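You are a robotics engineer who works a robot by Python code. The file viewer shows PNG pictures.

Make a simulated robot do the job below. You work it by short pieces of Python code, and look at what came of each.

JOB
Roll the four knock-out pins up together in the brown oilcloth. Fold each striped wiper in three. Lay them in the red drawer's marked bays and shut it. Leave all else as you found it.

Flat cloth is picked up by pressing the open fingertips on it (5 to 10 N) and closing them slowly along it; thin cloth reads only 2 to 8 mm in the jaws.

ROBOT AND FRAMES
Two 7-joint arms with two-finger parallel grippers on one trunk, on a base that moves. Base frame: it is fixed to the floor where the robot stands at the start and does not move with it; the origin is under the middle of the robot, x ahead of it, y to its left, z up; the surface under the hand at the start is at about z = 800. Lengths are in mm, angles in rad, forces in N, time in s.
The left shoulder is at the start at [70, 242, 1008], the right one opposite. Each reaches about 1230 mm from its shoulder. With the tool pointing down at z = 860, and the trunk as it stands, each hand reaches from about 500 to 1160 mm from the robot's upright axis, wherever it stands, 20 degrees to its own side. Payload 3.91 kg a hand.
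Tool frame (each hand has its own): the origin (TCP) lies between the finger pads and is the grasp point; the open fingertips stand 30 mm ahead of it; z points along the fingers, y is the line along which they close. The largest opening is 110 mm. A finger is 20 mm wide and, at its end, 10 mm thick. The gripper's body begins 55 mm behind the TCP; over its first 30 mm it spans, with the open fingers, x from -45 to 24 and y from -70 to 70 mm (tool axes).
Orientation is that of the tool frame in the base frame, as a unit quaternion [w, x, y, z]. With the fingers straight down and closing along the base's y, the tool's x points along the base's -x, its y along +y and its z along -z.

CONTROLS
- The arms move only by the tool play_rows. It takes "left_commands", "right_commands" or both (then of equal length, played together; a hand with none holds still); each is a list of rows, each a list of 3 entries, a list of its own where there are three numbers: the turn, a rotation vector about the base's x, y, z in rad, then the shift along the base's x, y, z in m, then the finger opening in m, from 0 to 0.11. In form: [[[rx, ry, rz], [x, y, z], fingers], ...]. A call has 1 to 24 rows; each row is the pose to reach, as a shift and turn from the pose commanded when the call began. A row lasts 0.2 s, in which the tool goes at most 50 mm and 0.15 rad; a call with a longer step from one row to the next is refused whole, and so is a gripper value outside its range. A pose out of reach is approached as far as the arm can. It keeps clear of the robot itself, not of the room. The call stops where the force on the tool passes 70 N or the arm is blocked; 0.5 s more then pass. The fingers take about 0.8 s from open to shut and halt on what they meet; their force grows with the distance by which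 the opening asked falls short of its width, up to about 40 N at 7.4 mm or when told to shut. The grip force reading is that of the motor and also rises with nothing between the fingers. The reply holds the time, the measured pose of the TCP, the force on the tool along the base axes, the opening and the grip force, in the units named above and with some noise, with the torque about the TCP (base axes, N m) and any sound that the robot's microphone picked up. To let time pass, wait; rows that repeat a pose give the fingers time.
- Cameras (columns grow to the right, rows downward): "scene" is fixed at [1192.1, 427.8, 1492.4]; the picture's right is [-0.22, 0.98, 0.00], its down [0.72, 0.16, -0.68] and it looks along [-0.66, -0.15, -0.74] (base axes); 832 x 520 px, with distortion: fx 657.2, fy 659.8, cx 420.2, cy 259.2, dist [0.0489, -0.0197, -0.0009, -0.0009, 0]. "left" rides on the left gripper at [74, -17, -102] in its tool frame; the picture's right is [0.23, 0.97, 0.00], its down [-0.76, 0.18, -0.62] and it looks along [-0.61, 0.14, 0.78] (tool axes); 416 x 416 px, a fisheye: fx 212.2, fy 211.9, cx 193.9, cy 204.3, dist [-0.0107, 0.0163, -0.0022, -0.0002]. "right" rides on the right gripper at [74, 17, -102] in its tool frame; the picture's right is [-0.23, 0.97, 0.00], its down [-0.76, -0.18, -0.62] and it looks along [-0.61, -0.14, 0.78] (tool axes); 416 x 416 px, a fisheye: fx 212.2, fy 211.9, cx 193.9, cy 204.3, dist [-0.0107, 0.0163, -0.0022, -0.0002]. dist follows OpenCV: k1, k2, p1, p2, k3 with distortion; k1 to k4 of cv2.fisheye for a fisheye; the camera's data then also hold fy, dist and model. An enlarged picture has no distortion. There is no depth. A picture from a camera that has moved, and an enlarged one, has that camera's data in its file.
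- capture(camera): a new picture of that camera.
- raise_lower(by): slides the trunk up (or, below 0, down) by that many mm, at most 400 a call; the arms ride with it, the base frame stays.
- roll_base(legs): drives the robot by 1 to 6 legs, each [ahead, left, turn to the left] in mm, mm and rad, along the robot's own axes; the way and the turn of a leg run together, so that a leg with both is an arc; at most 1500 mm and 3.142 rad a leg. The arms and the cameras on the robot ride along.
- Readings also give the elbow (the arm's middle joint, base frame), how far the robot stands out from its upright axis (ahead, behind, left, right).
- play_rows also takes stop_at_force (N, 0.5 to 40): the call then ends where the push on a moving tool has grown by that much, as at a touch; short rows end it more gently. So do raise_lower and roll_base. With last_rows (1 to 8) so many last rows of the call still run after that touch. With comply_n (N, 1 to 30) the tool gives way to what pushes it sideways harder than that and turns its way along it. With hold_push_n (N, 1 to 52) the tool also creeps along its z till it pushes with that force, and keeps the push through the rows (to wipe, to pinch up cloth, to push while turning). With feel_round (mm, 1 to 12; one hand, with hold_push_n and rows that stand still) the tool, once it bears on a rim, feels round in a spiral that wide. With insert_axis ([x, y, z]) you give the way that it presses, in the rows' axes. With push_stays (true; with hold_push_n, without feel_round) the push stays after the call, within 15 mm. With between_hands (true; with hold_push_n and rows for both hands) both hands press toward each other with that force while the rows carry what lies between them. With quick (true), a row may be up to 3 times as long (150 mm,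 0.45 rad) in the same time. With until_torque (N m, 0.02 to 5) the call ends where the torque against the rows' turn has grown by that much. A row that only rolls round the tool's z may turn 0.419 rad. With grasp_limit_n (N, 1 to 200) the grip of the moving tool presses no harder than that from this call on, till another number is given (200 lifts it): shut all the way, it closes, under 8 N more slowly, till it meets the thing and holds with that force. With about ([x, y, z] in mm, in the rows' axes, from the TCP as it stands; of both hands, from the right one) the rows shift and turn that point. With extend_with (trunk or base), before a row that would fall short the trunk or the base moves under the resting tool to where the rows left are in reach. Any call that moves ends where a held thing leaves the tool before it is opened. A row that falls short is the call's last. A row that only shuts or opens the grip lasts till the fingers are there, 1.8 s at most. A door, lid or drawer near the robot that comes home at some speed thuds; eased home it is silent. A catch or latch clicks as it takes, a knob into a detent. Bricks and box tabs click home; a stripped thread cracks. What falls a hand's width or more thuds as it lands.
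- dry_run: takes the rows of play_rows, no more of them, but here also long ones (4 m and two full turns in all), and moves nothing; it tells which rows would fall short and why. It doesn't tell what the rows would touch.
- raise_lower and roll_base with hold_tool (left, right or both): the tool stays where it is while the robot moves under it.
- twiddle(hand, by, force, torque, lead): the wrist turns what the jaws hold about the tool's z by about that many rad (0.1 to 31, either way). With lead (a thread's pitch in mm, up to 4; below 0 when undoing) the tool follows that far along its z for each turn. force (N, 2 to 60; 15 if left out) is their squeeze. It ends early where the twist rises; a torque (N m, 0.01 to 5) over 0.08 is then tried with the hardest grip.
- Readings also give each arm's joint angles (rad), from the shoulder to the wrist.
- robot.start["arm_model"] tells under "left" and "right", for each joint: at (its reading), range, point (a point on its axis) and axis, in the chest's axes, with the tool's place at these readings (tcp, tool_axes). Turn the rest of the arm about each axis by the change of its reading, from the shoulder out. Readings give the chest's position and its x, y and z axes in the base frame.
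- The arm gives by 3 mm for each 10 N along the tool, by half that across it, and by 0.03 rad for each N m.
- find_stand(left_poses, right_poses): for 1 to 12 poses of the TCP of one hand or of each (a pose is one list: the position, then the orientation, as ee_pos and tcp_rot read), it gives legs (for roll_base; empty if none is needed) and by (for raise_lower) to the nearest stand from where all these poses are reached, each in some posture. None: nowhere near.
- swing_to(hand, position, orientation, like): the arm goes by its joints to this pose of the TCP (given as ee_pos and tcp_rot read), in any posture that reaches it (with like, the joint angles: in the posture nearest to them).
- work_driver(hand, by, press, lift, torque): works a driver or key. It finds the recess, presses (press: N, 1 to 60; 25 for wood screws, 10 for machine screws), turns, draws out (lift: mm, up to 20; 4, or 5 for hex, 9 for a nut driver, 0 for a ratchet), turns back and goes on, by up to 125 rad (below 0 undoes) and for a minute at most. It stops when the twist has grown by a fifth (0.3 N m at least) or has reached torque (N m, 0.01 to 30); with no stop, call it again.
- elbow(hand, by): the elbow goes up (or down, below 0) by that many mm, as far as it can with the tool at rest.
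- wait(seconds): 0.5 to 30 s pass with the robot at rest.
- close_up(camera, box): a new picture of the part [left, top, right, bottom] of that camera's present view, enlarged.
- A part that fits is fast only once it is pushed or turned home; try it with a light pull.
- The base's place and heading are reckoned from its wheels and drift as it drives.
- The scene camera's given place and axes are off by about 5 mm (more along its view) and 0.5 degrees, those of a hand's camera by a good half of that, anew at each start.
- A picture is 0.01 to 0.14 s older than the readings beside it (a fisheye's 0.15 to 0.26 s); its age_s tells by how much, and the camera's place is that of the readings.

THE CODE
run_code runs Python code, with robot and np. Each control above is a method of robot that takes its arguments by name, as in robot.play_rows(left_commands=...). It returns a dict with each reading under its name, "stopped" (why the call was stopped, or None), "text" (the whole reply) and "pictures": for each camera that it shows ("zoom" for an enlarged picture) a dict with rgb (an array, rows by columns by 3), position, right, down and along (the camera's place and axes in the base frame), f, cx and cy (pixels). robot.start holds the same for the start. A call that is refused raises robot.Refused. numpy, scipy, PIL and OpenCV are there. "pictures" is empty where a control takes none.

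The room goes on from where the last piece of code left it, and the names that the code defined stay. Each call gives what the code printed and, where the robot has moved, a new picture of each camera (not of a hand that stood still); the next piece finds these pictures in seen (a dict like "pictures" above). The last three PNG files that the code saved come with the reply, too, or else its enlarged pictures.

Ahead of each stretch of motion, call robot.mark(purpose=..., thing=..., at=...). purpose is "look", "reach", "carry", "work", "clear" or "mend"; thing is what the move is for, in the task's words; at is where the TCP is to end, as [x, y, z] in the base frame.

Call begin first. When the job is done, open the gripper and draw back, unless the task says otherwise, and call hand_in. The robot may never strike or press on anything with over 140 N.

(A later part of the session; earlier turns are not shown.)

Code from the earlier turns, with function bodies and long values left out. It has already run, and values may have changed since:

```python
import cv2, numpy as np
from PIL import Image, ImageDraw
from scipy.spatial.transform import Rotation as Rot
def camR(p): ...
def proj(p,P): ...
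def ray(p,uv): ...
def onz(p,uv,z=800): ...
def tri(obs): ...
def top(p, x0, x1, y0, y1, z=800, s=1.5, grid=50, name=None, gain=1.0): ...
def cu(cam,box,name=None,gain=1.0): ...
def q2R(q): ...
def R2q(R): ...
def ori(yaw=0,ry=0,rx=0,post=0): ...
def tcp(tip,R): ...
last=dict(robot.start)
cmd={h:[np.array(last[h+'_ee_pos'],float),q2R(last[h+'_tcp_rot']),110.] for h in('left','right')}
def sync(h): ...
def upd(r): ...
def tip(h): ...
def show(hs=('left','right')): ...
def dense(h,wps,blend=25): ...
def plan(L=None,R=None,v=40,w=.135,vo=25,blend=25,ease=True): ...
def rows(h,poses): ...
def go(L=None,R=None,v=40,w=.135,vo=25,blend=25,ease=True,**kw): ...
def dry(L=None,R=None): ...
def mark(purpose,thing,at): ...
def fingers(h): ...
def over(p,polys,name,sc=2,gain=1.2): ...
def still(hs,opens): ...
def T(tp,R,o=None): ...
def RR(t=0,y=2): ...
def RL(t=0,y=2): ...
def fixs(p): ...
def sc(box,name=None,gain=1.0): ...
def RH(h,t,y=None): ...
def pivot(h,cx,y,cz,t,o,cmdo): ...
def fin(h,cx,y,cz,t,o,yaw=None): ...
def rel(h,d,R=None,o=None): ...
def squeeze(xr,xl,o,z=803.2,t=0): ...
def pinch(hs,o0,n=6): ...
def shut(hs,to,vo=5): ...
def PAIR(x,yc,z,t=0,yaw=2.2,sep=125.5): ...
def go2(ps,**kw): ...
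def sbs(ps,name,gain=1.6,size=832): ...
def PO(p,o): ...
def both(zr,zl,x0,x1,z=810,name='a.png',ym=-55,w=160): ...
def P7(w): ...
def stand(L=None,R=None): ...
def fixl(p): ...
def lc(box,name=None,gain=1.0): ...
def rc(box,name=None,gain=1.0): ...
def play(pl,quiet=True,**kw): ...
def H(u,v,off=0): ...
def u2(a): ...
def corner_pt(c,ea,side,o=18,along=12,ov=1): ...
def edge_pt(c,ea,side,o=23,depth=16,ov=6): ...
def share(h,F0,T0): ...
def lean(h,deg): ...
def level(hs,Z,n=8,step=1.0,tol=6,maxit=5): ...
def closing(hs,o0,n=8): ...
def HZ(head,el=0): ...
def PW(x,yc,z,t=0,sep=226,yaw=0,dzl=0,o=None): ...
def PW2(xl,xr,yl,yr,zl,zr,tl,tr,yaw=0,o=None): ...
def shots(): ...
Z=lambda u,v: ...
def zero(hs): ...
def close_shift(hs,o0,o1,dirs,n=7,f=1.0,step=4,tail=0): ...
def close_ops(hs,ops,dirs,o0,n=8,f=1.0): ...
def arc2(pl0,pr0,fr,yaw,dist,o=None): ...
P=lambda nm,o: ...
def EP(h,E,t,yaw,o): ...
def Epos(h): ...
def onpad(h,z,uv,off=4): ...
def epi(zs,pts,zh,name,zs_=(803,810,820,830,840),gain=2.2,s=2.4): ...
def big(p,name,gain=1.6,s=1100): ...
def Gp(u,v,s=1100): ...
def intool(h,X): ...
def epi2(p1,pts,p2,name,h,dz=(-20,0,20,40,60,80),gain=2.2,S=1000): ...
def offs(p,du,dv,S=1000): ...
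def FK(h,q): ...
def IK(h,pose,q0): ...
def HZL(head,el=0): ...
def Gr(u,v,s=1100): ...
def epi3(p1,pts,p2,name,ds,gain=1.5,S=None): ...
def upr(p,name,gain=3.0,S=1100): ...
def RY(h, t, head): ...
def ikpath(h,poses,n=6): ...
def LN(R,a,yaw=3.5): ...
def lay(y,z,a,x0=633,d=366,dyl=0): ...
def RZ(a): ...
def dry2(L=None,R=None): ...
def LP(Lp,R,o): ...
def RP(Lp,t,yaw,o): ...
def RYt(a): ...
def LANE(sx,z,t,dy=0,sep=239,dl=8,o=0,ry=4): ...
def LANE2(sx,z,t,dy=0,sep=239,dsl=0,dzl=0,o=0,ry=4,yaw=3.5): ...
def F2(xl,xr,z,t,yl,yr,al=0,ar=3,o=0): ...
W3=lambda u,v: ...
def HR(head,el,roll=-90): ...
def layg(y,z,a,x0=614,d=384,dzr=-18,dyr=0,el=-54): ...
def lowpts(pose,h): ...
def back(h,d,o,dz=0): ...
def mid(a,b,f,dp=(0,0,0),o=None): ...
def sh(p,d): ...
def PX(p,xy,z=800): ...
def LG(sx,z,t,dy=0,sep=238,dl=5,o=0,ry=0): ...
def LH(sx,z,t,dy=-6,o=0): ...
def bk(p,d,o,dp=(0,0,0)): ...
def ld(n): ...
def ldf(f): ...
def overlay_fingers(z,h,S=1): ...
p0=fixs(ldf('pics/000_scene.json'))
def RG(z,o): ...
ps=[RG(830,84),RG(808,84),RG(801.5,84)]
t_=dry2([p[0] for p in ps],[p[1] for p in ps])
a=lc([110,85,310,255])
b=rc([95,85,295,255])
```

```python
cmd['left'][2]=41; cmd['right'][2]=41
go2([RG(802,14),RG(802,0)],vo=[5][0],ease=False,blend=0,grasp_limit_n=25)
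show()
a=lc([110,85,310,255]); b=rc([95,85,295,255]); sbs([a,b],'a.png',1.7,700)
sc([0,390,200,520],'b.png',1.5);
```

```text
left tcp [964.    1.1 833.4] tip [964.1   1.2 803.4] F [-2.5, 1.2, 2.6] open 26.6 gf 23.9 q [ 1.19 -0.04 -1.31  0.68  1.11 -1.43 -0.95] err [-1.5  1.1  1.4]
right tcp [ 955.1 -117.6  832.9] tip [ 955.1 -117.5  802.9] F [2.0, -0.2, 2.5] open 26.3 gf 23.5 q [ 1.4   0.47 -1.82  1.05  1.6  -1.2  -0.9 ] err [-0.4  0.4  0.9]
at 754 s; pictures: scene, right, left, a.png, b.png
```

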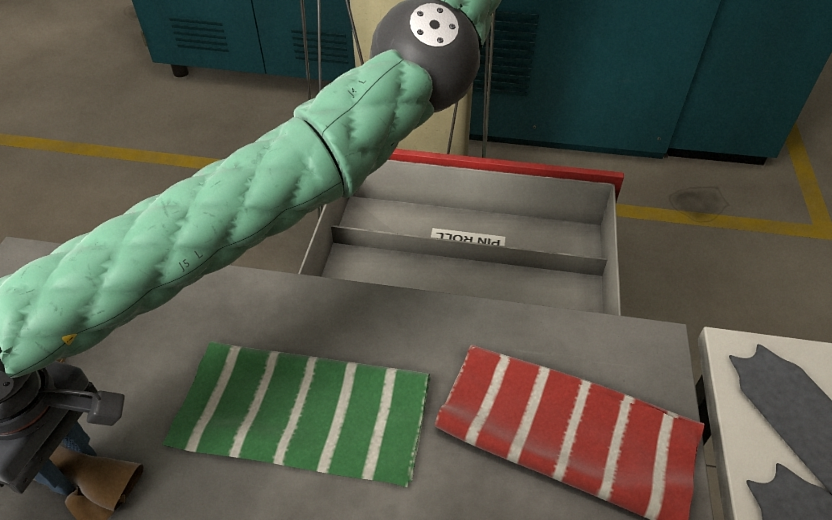

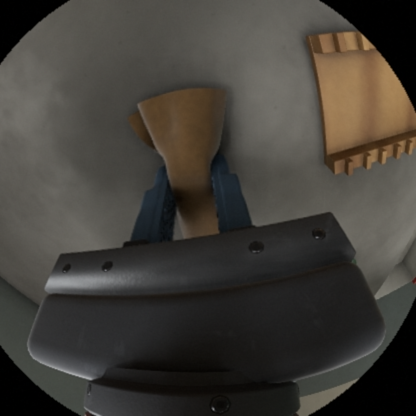

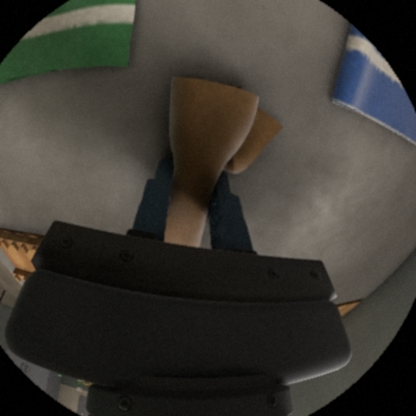

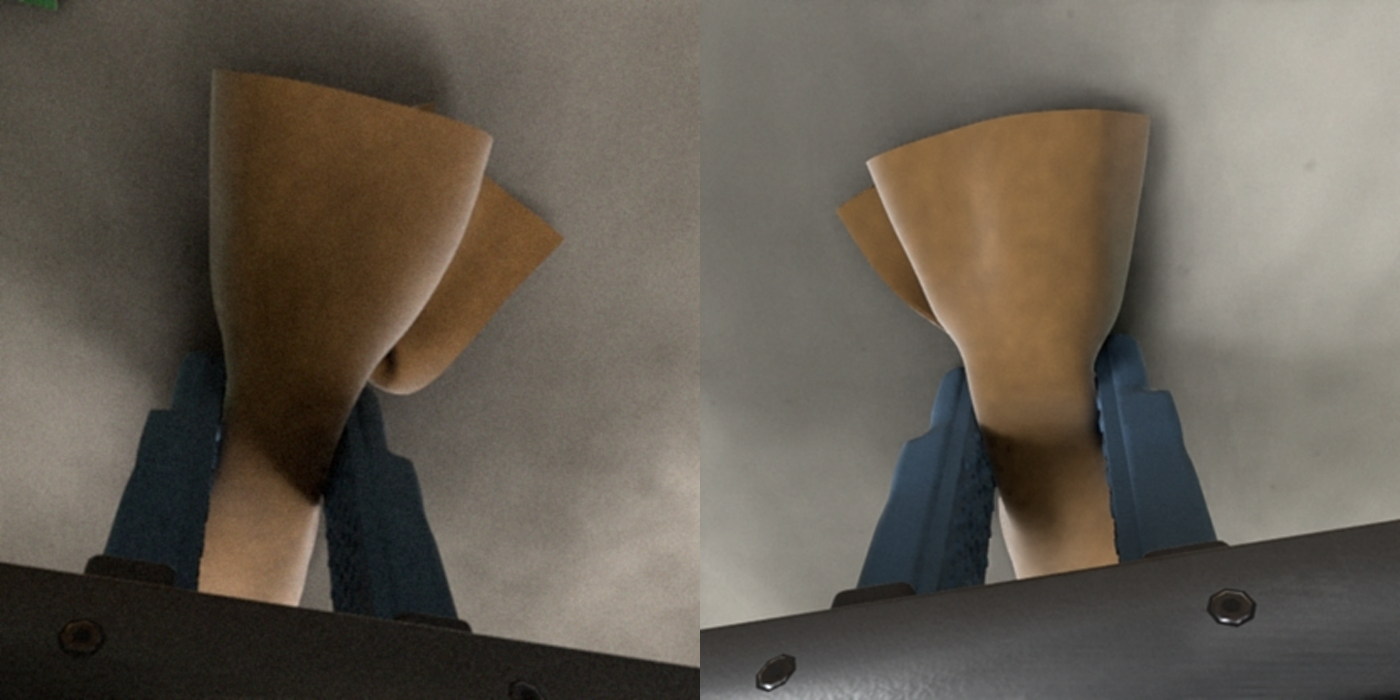

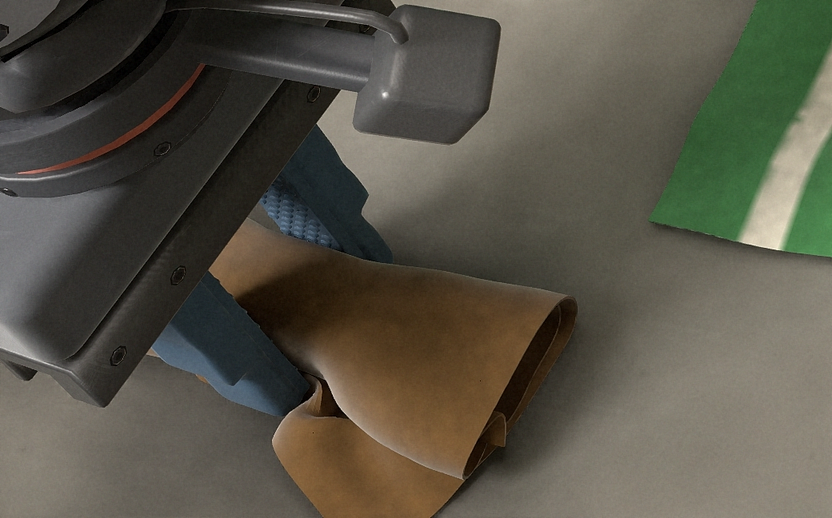

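```python
RB0=RG(802,0); Cc=np.array([960.5,-59,802.])
def RC(c,dyaw=0,tilt=0,o=0):
    Q=Rot.from_rotvec([0,0,np.radians(dyaw)])*Rot.from_rotvec(np.radians(tilt)*np.array([np.sin(np.radians(4.8)),np.cos(np.radians(4.8)),0]))
    return tuple((np.array(c,float)+Q.apply(p[0]-Cc),Q*p[1],o) for p in RB0)
pl=[RC([958,-59,835]),RC([940,-50,885])]
mark('carry','pin roll',pl[-1][0][0])
go2(pl,v=[8,16],blend=10)
show()
s,l,r=shots()
a=lc([110,85,310,255]); b=rc([95,85,295,255]); sbs([a,b],'a.png',1.7,700)
sc([0,330,240,480],'b.png',1.5);
```

```text
stopped: stopped in row 6 (right hand): the held thing left the tool; the commanded pose is now the measured one
left tcp [958.    2.7 877.8] tip [958.2   2.6 847.8] F [0.6, 0.6, 0.8] open 0.0 gf 26.4 q [ 1.21  0.01 -1.28  0.8   1.11 -1.5  -0.89] err [0. 0. 0.]
right tcp [ 947.3 -115.6  877.5] tip [ 947.3 -115.6  847.5] F [0.0, -0.3, 0.0] open 0.0 gf 30.8 q [ 1.45  0.5  -1.82  1.14  1.6  -1.24 -0.86] err [0. 0. 0.]
STOPPED stopped in row 6 (right hand): the held thing left the tool; the commanded pose is now the measured one
at 755 s; pictures: scene, right, left, a.png, b.png
```

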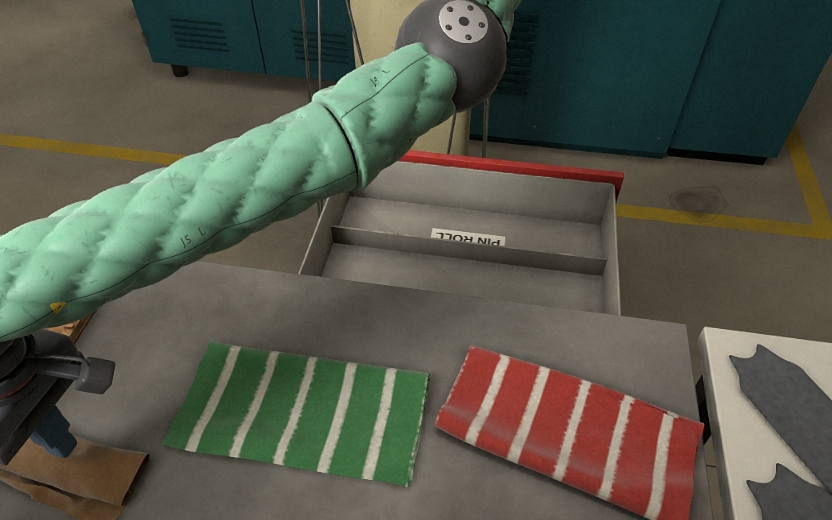

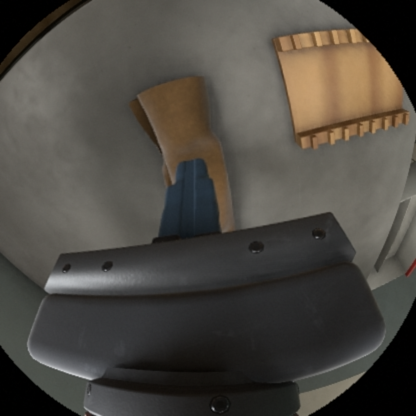

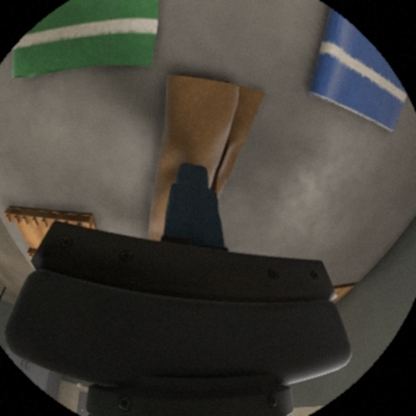

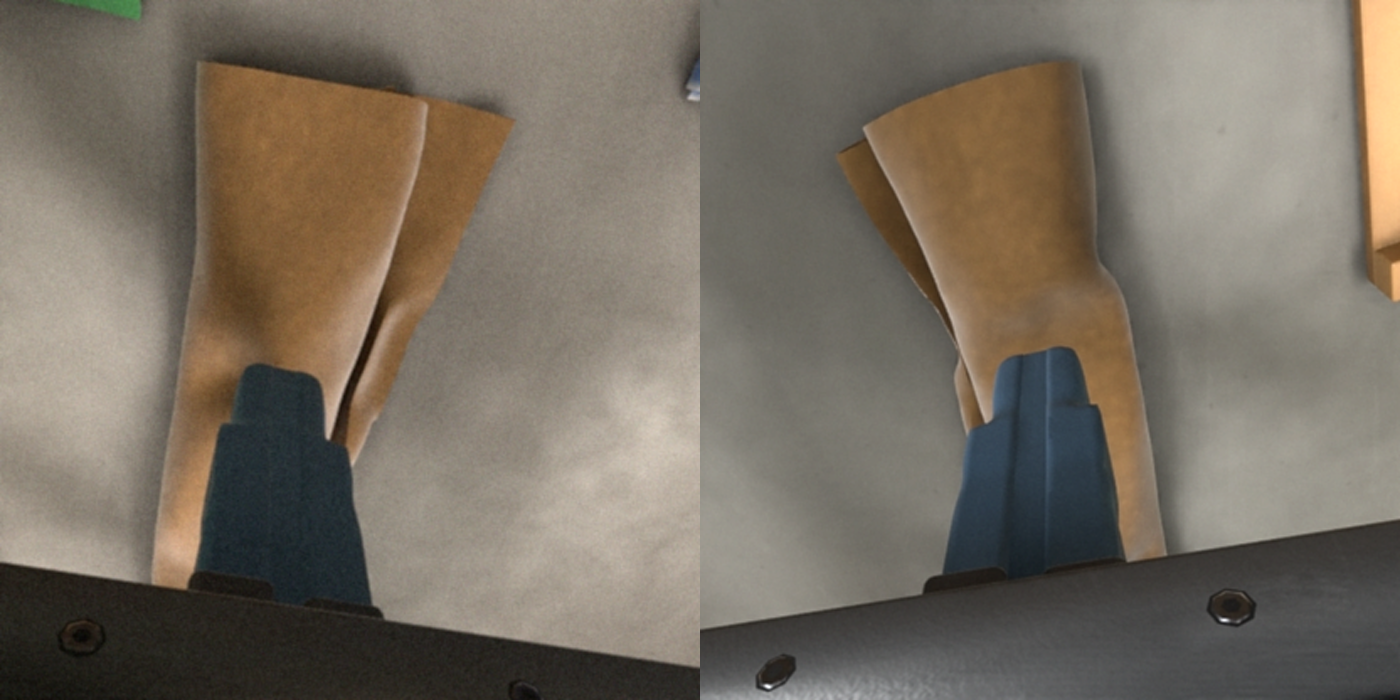

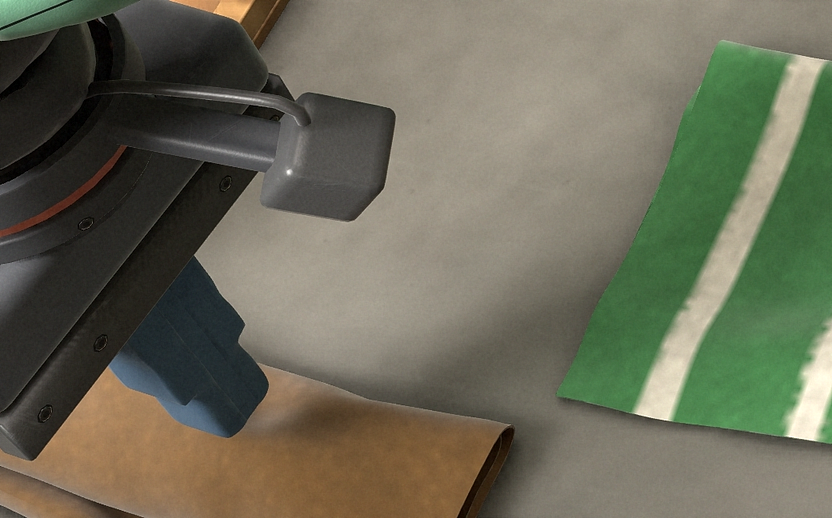

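```python
print([ln for ln in last['text'].split('\n') if 'heard' in ln or 'stop' in ln])
a=top(l,880,1060,-230,140,z=812,s=2.6,gain=1.5); b=top(r,880,1060,-230,140,z=812,s=2.6,gain=1.5)
Image.fromarray(np.vstack([a,b])).save('a.png')
sc([0,420,160,520],'b.png',1.7)
a=lc([195,130,265,200]); b=rc([135,130,235,230]); sbs([a,b],'c.png',2.0,700)
```

```text
['stops so far: 1, the hardest at 140 N', 'stopped in row 6 (right hand): the held thing left the tool; the commanded pose is now the measured one']
at 755 s; pictures: a.png, b.png, c.png
```

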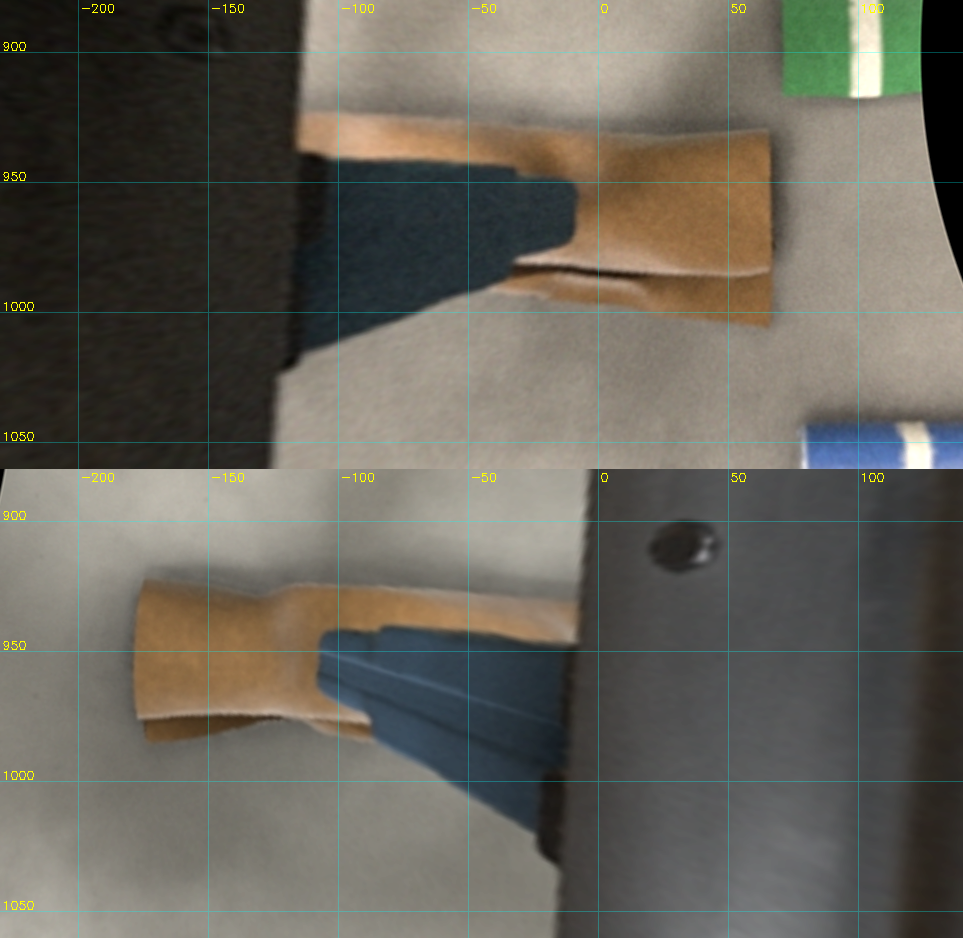

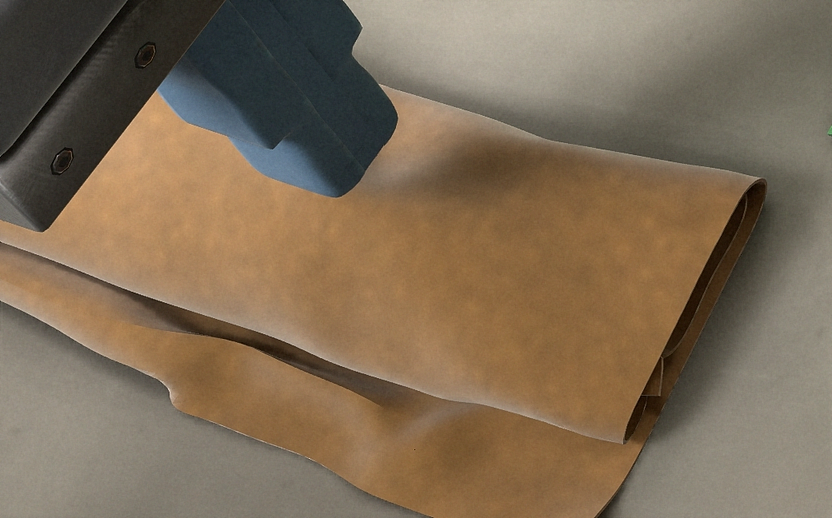

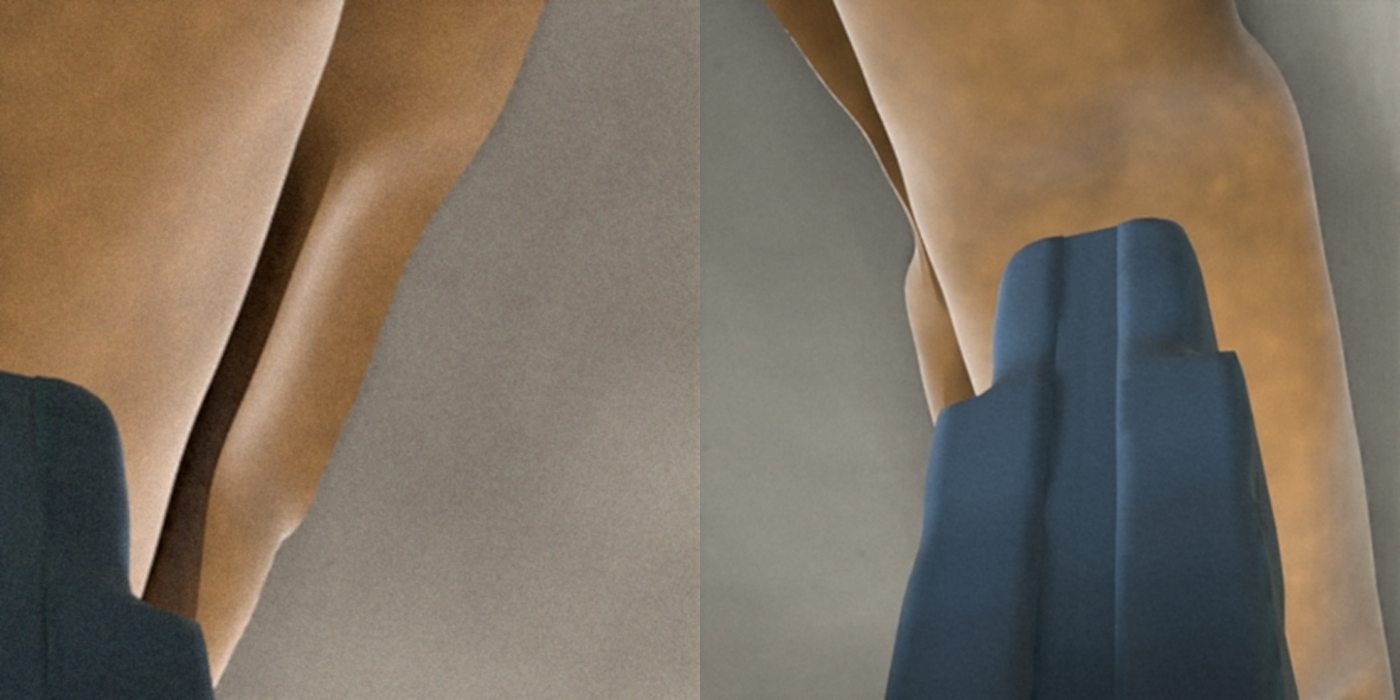

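```python
def HG(z,ol,orr,xl=965,xr=953): return T([xl,50,z],RL(0,-2.5),ol),T([xr,-158,z],RR(0,-2.5),orr)
ps=[HG(846,84,76),HG(808,84,76),HG(801.3,84,76)]
t_=dry2([p[0] for p in ps],[p[1] for p in ps]); print(t_)
if 'every row' in t_:
    mark('mend','pin roll',ps[-1][0][0])
    go2(ps[:1],v=18,vo=24,grasp_limit_n=200)
    s,l,r=shots()
    a=top(l,880,1060,-230,140,z=812,s=2.6,gain=1.5); b=top(r,880,1060,-230,140,z=812,s=2.6,gain=1.5)
    Image.fromarray(np.vstack([a,b])).save('a.png')
    a=lc([130,105,290,255]); b=rc([115,105,275,255]); sbs([a,b],'c.png',1.8,800)
    sc([0,400,190,520],'b.png',1.7); show()
```

```text
every row is in reach
left tcp [963.6  51.1 877.7] tip [963.7  51.1 847.7] F [0.3, 0.2, 0.7] open 84.4 gf 0.1 q [ 1.2   0.09 -1.26  0.86  1.11 -1.51 -0.89] err [-1.4  1.1  1.7]
right tcp [ 952.9 -157.9  876. ] tip [ 952.8 -157.9  846. ] F [-0.4, -0.6, -0.4] open 75.8 gf 0.1 q [ 1.44  0.54 -1.8   1.11  1.6  -1.25 -0.94] err [-0.1  0.1  0. ]
at 758 s; pictures: scene, right, left, a.png, c.png, b.png
```

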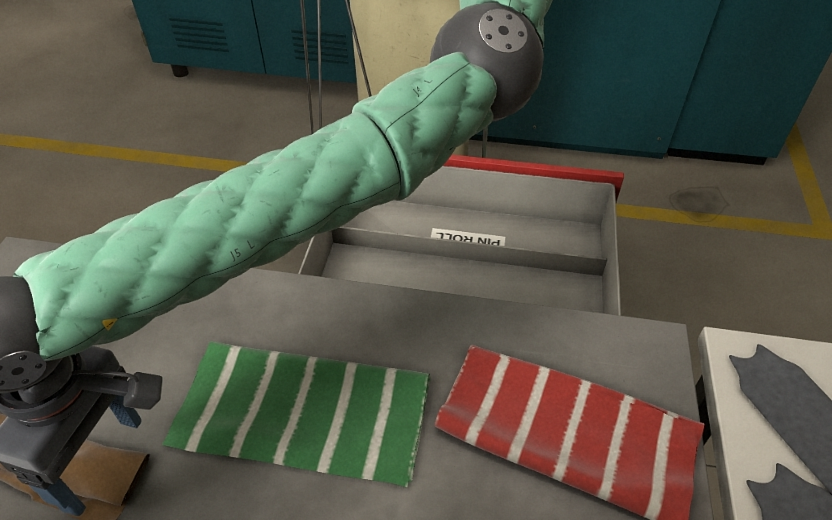

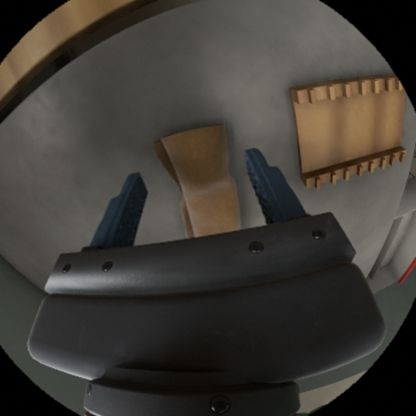

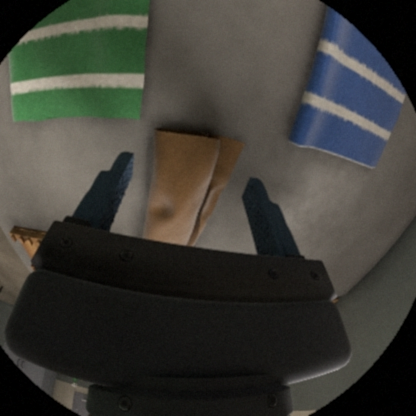

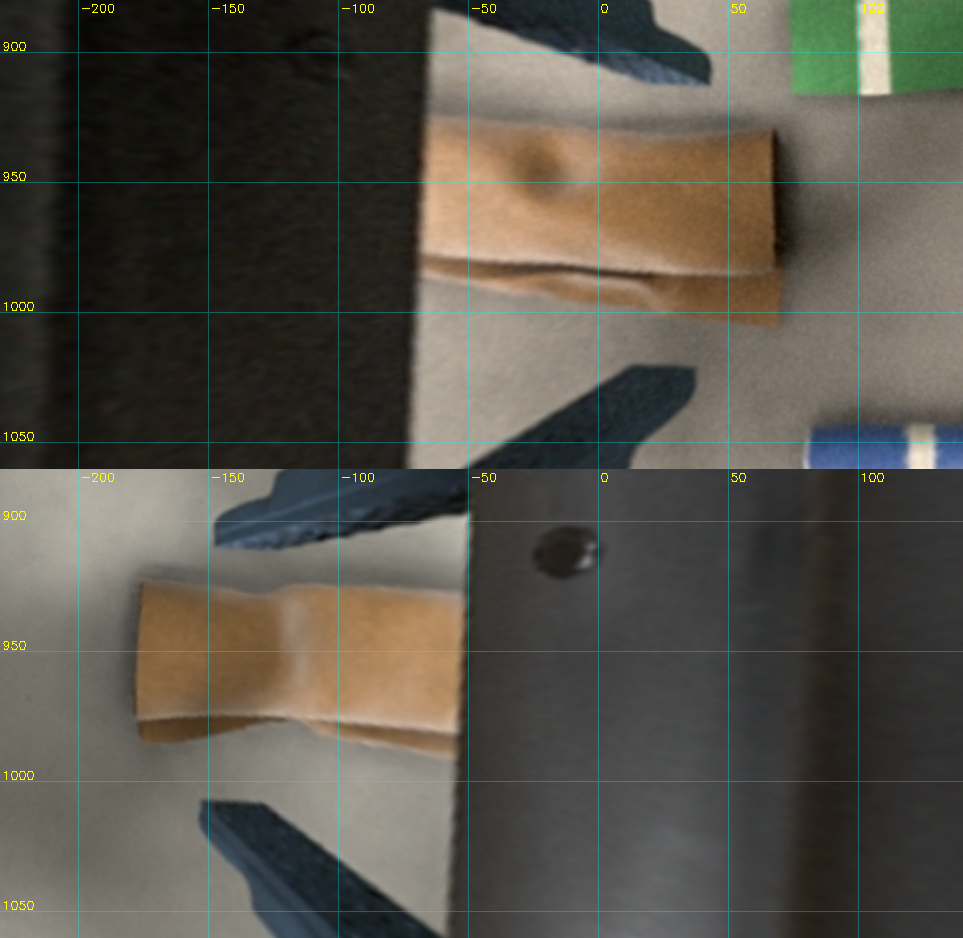

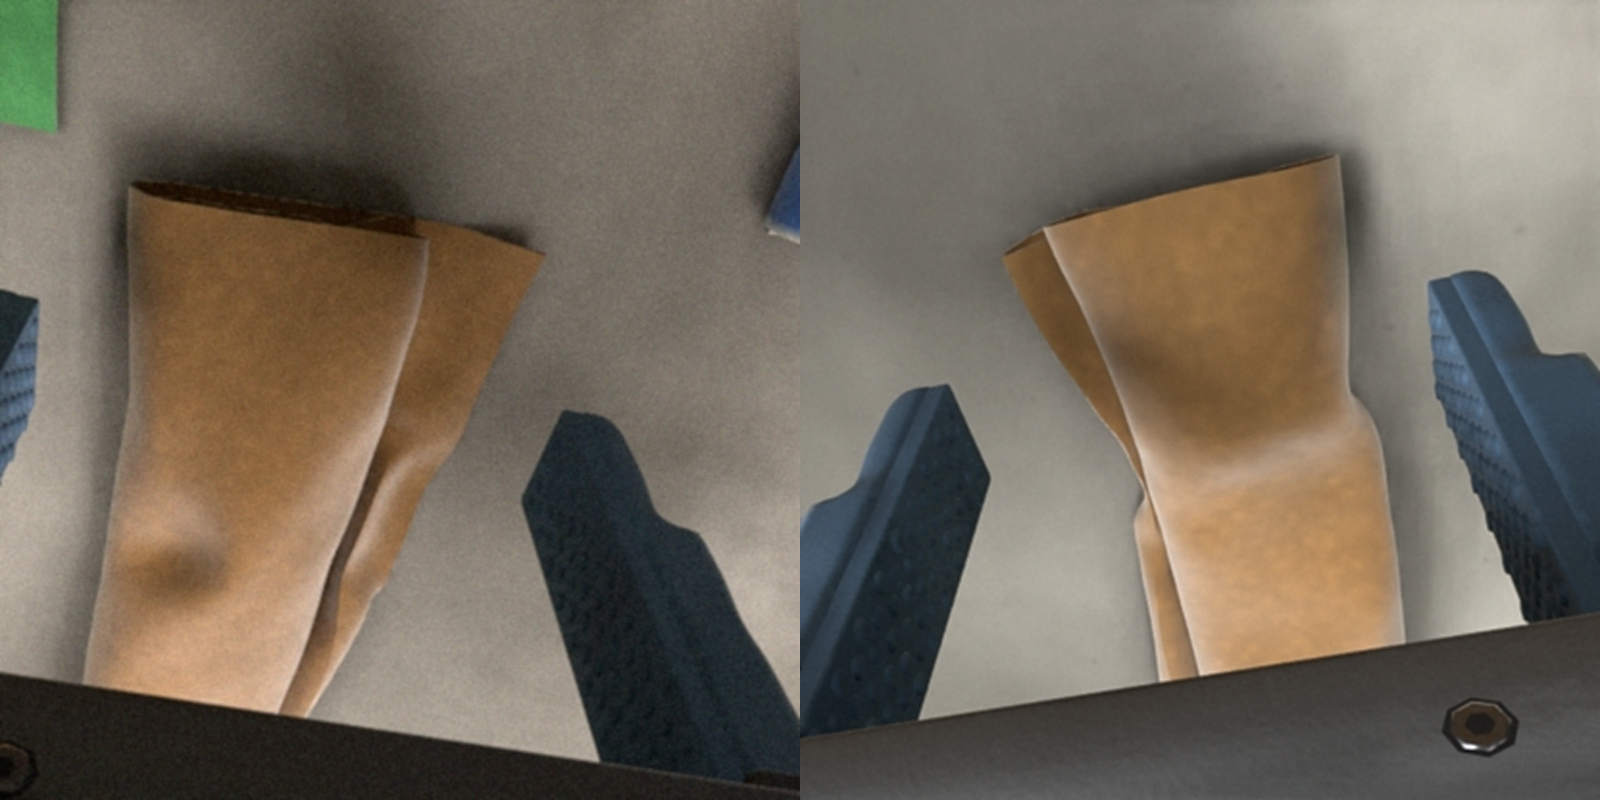

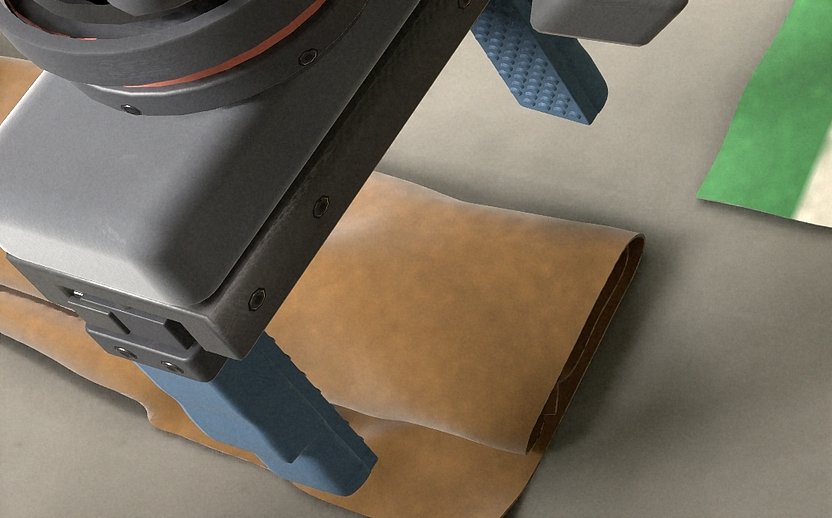

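```python
def HG(z,ol,orr,xl=966,xr=954): return T([xl,49,z],RL(0,-2.5),ol),T([xr,-159,z],RR(0,-2.5),orr)
mark('mend','pin roll',HG(801.3,84,76)[0][0])
go2([HG(808,84,76)],v=18)
go2([HG(801.2,84,76)],v=3,stop_at_force=4)
show()
if not last['stopped']:
    go2([HG(801.2,54,52,960,951),HG(801.5,0,0,957,950)],vo=7,ease=False,blend=0)
    show()
a=lc([110,85,310,255]); b=rc([95,85,295,255]); sbs([a,b],'a.png',1.7,700)
sc([0,390,200,520],'b.png',1.5);
```

```text
left tcp [964.8  50.2 833.1] tip [964.9  50.2 803.1] F [0.2, 0.2, 0.8] open 84.4 gf 0.0 q [ 1.17  0.05 -1.27  0.78  1.09 -1.46 -0.93] err [-1.2  1.2  1.9]
right tcp [ 953.1 -159.2  831.7] tip [ 953.  -159.2  801.7] F [-0.3, -0.5, -0.2] open 75.8 gf 0.0 q [ 1.4   0.52 -1.82  1.06  1.6  -1.2  -0.96] err [-0.9 -0.2  0.5]
left tcp [955.8  50.3 832.7] tip [955.7  50.3 802.7] F [0.9, 1.2, 1.0] open 4.4 gf 40.1 q [ 1.16  0.07 -1.27  0.82  1.09 -1.47 -0.91] err [-1.2  1.3  1.2]
right tcp [ 949.  -159.   831.3] tip [ 949.1 -158.8  801.3] F [0.0, -0.9, 0.2] open 7.8 gf 8.1 q [ 1.4   0.53 -1.82  1.08  1.59 -1.19 -0.96] err [-1.   0.  -0.2]
at 768 s; pictures: scene, right, left, a.png, b.png
```

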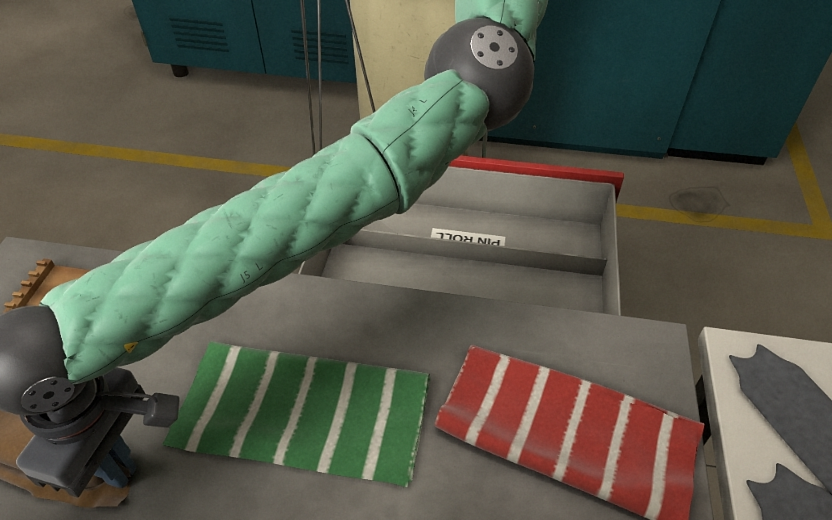

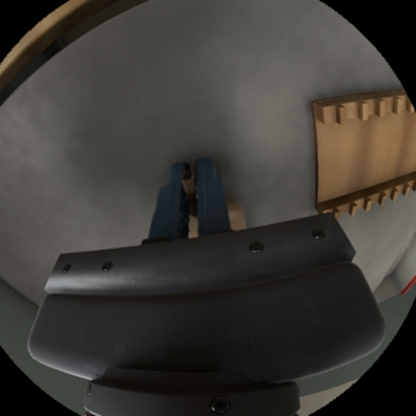

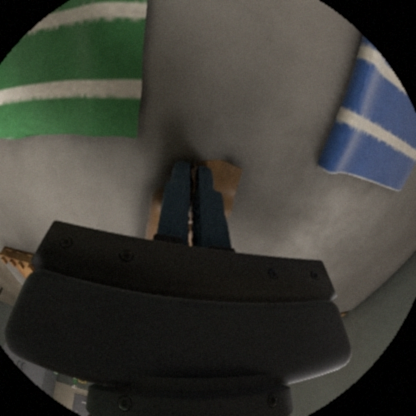

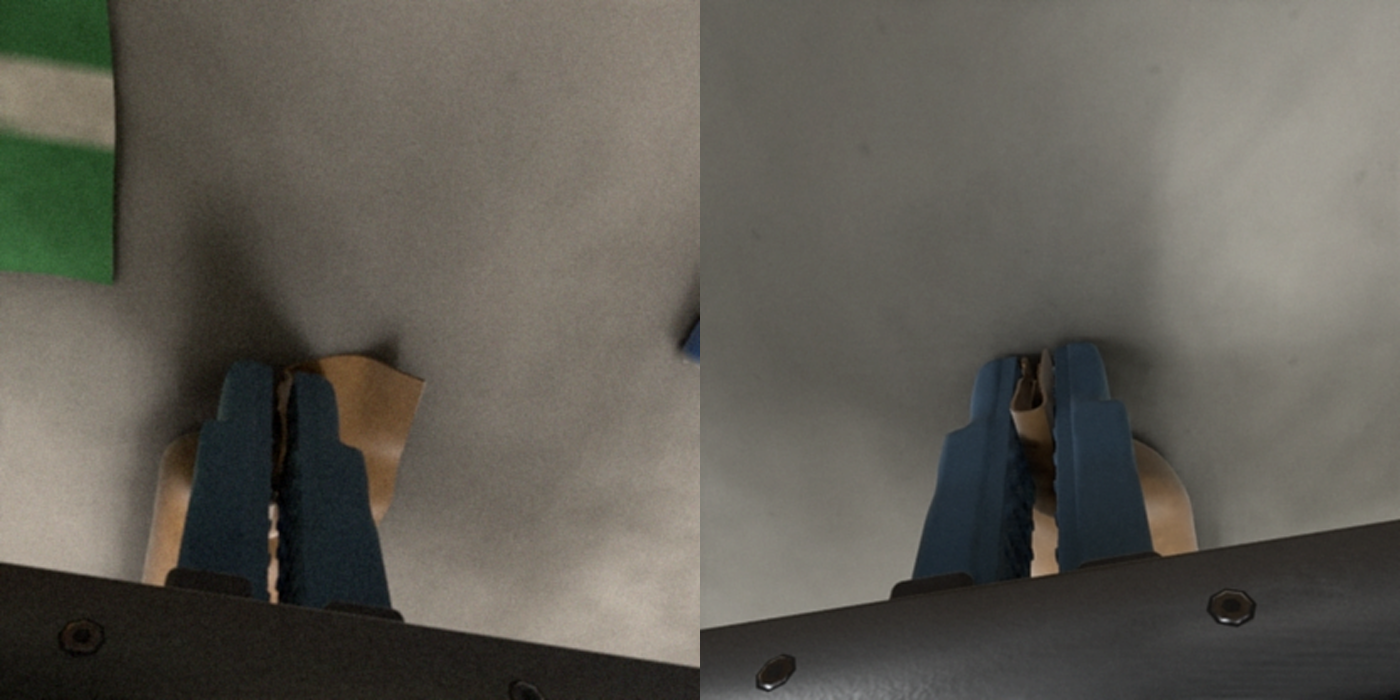

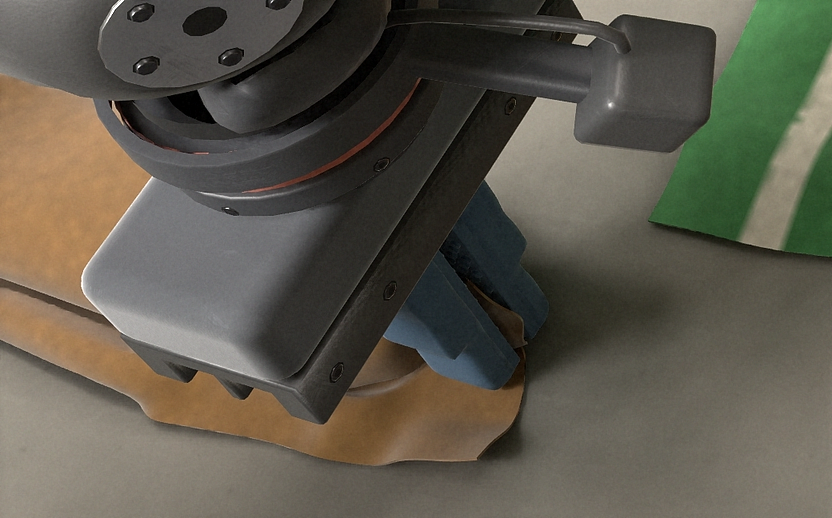

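```python
go2([HG(801.5,0,0,957,950)],ease=False)
show(); print(last['text'][-400:])
a=lc([150,130,250,230]); b=rc([140,130,240,230]); sbs([a,b],'a.png',2.0,700)
```

```text
left tcp [955.9  50.3 832.7] tip [955.8  50.3 802.7] F [0.9, 1.2, 1.1] open 4.4 gf 39.9 q [ 1.16  0.07 -1.27  0.82  1.09 -1.47 -0.91] err [-1.1  1.3  1.2]
right tcp [ 949.  -159.   831.3] tip [ 949.1 -158.8  801.3] F [0.0, -0.9, 0.2] open 7.8 gf 7.8 q [ 1.4   0.53 -1.82  1.08  1.59 -1.19 -0.96] err [-1.   0.  -0.2]
n about the tool's z of: [2.094, -4.014]
right joints allow a turn about the tool's z of: [4.014, -1.92]
trunk travel left (down, up): [-749.0, 191.0]
robot x, y, heading: [-23.0, 108.0, 0.0]
stands out: [1040.0, 270.0, 340.0, 580.0]
chest position: [-8.6, 101.7, 1303.3]
chest axes: [[0.9999, 0.0013, -0.0125], [-0.0012, 1.0, 0.0022], [0.0125, -0.0022, 0.9999]]
stops so far: 1, the hardest at 140 N
at 769 s; pictures: scene, a.png
```

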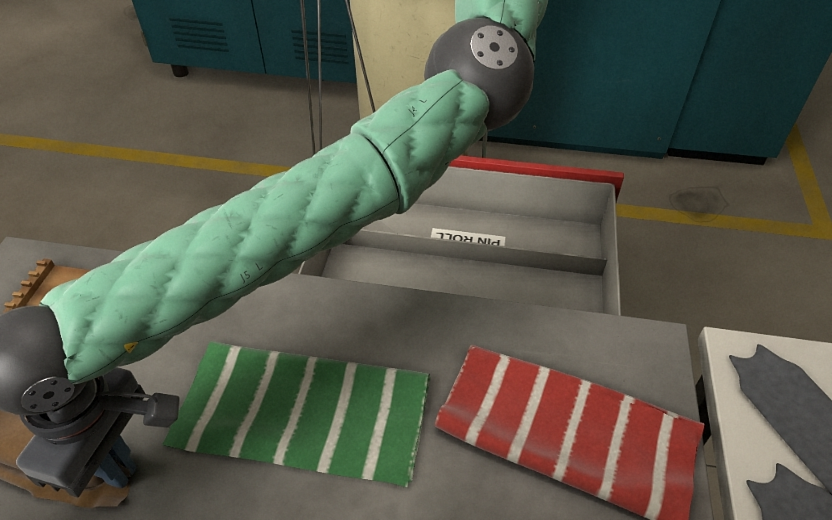

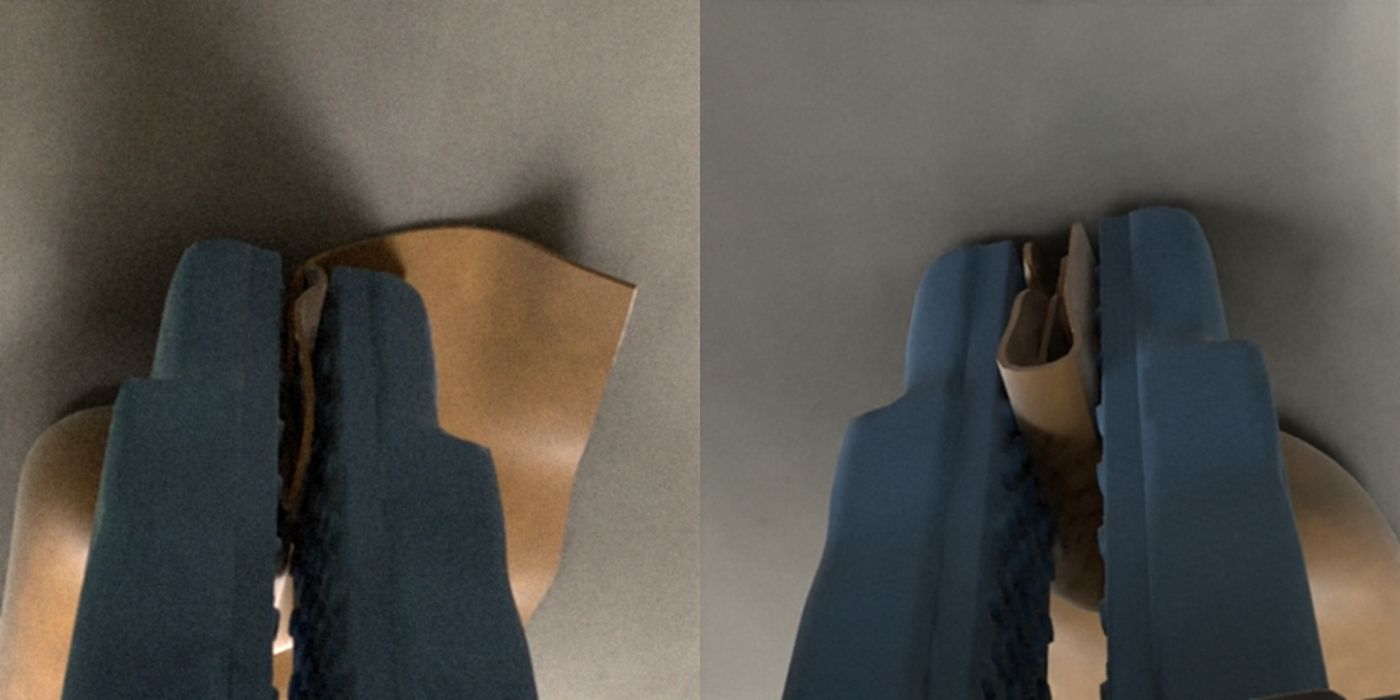

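```python
p=cmd['right']
go(R=[(p[0],p[1],12)],vo=100,ease=False)
go(R=[(p[0],p[1],0)],vo=100,ease=False,grasp_limit_n=200)
show()
a=lc([150,130,250,230]); b=rc([140,130,240,230]); sbs([a,b],'a.png',2.0,700)
```

```text
left tcp [955.8  50.3 832.7] tip [955.7  50.3 802.7] F [0.7, 1.0, 1.1] open 4.1 gf 40.1 q [ 1.16  0.07 -1.27  0.82  1.09 -1.47 -0.91] err [-1.2  1.3  1.2]
right tcp [ 949.  -159.   831.5] tip [ 949.1 -159.   801.5] F [-0.1, -0.4, 0.7] open 7.0 gf 20.1 q [ 1.4   0.52 -1.82  1.08  1.58 -1.2  -0.96] err [-1.  0.  0.]
at 774 s; pictures: scene, a.png
```

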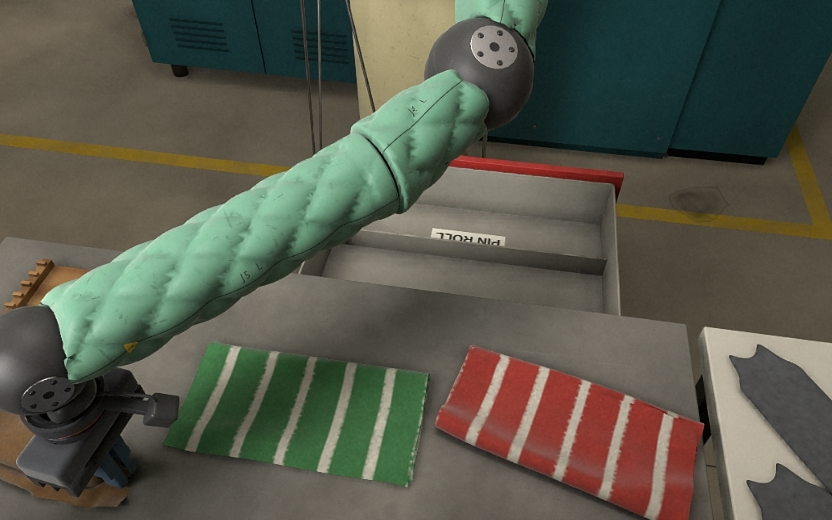

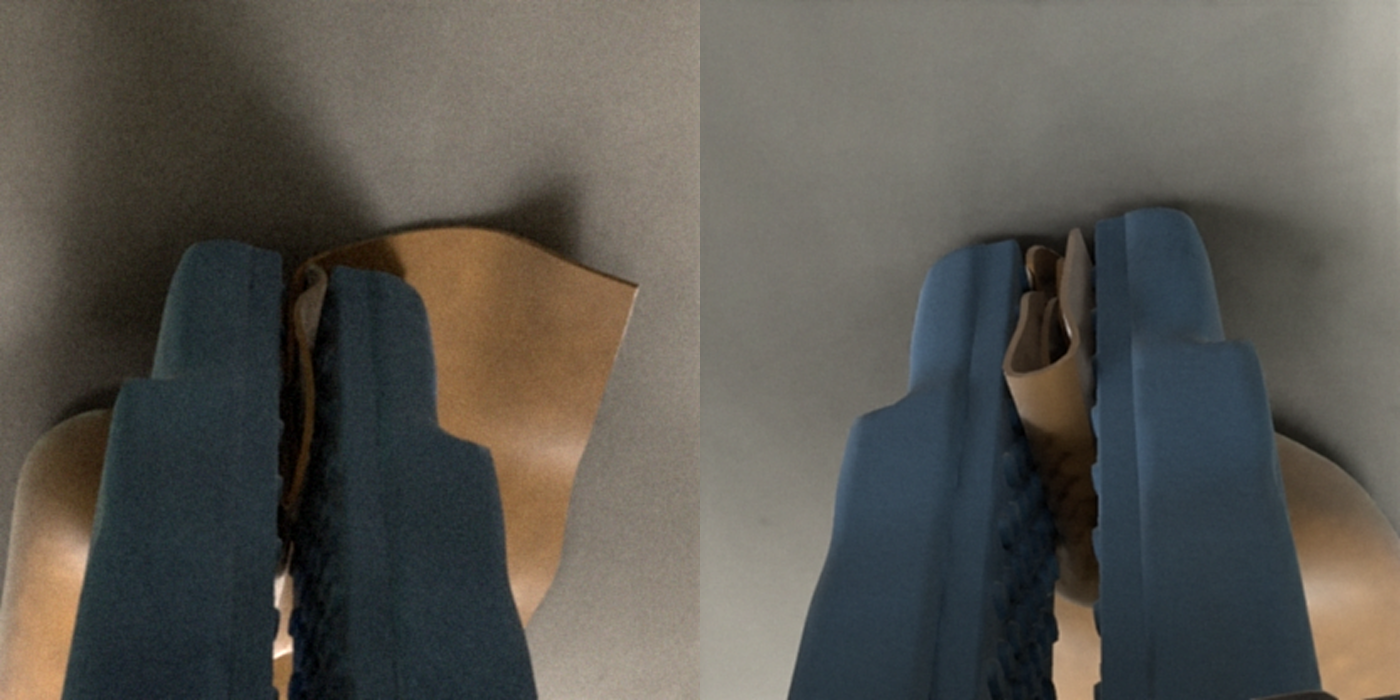

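```python
RB0=HG(801.5,0,0,957,950); Cc=np.array([953.5,-55,801.5])
def RC(c,dyaw=0,tilt=0,ol=0,orr=None,sq=0):
    Q=Rot.from_rotvec([0,0,np.radians(dyaw)])*Rot.from_rotvec(np.radians(tilt)*np.array([np.sin(np.radians(2)),np.cos(np.radians(2)),0]))
    orr=ol if orr is None else orr
    return tuple((np.array(c,float)+Q.apply(p[0]-Cc+[0,-sg*sq/2,0]),Q*p[1],o) for p,sg,o in zip(RB0,(1,-1),(ol,orr)))
mark('carry','pin roll',RC([953,-55,832])[0][0])
go2([RC([953,-55,832],sq=1)],v=5)
show()
s,l,r=shots()
a=lc([150,130,250,230]); b=rc([140,130,240,230]); sbs([a,b],'a.png',2.0,700)
sc([0,390,200,520],'b.png',1.5);
```

```text
left tcp [956.1  49.7 863.3] tip [956.   49.7 833.3] F [0.5, 0.3, -2.4] open 4.1 gf 39.6 q [ 1.19  0.09 -1.28  0.87  1.11 -1.5  -0.88] err [-0.4  1.2  1.3]
right tcp [ 948.8 -158.1  861.6] tip [ 948.9 -158.1  831.6] F [-0.5, 0.1, -3.0] open 6.7 gf 18.9 q [ 1.44  0.54 -1.82  1.12  1.59 -1.22 -0.94] err [-0.7  0.4 -0.4]
at 776 s; pictures: scene, right, left, a.png, b.png
```

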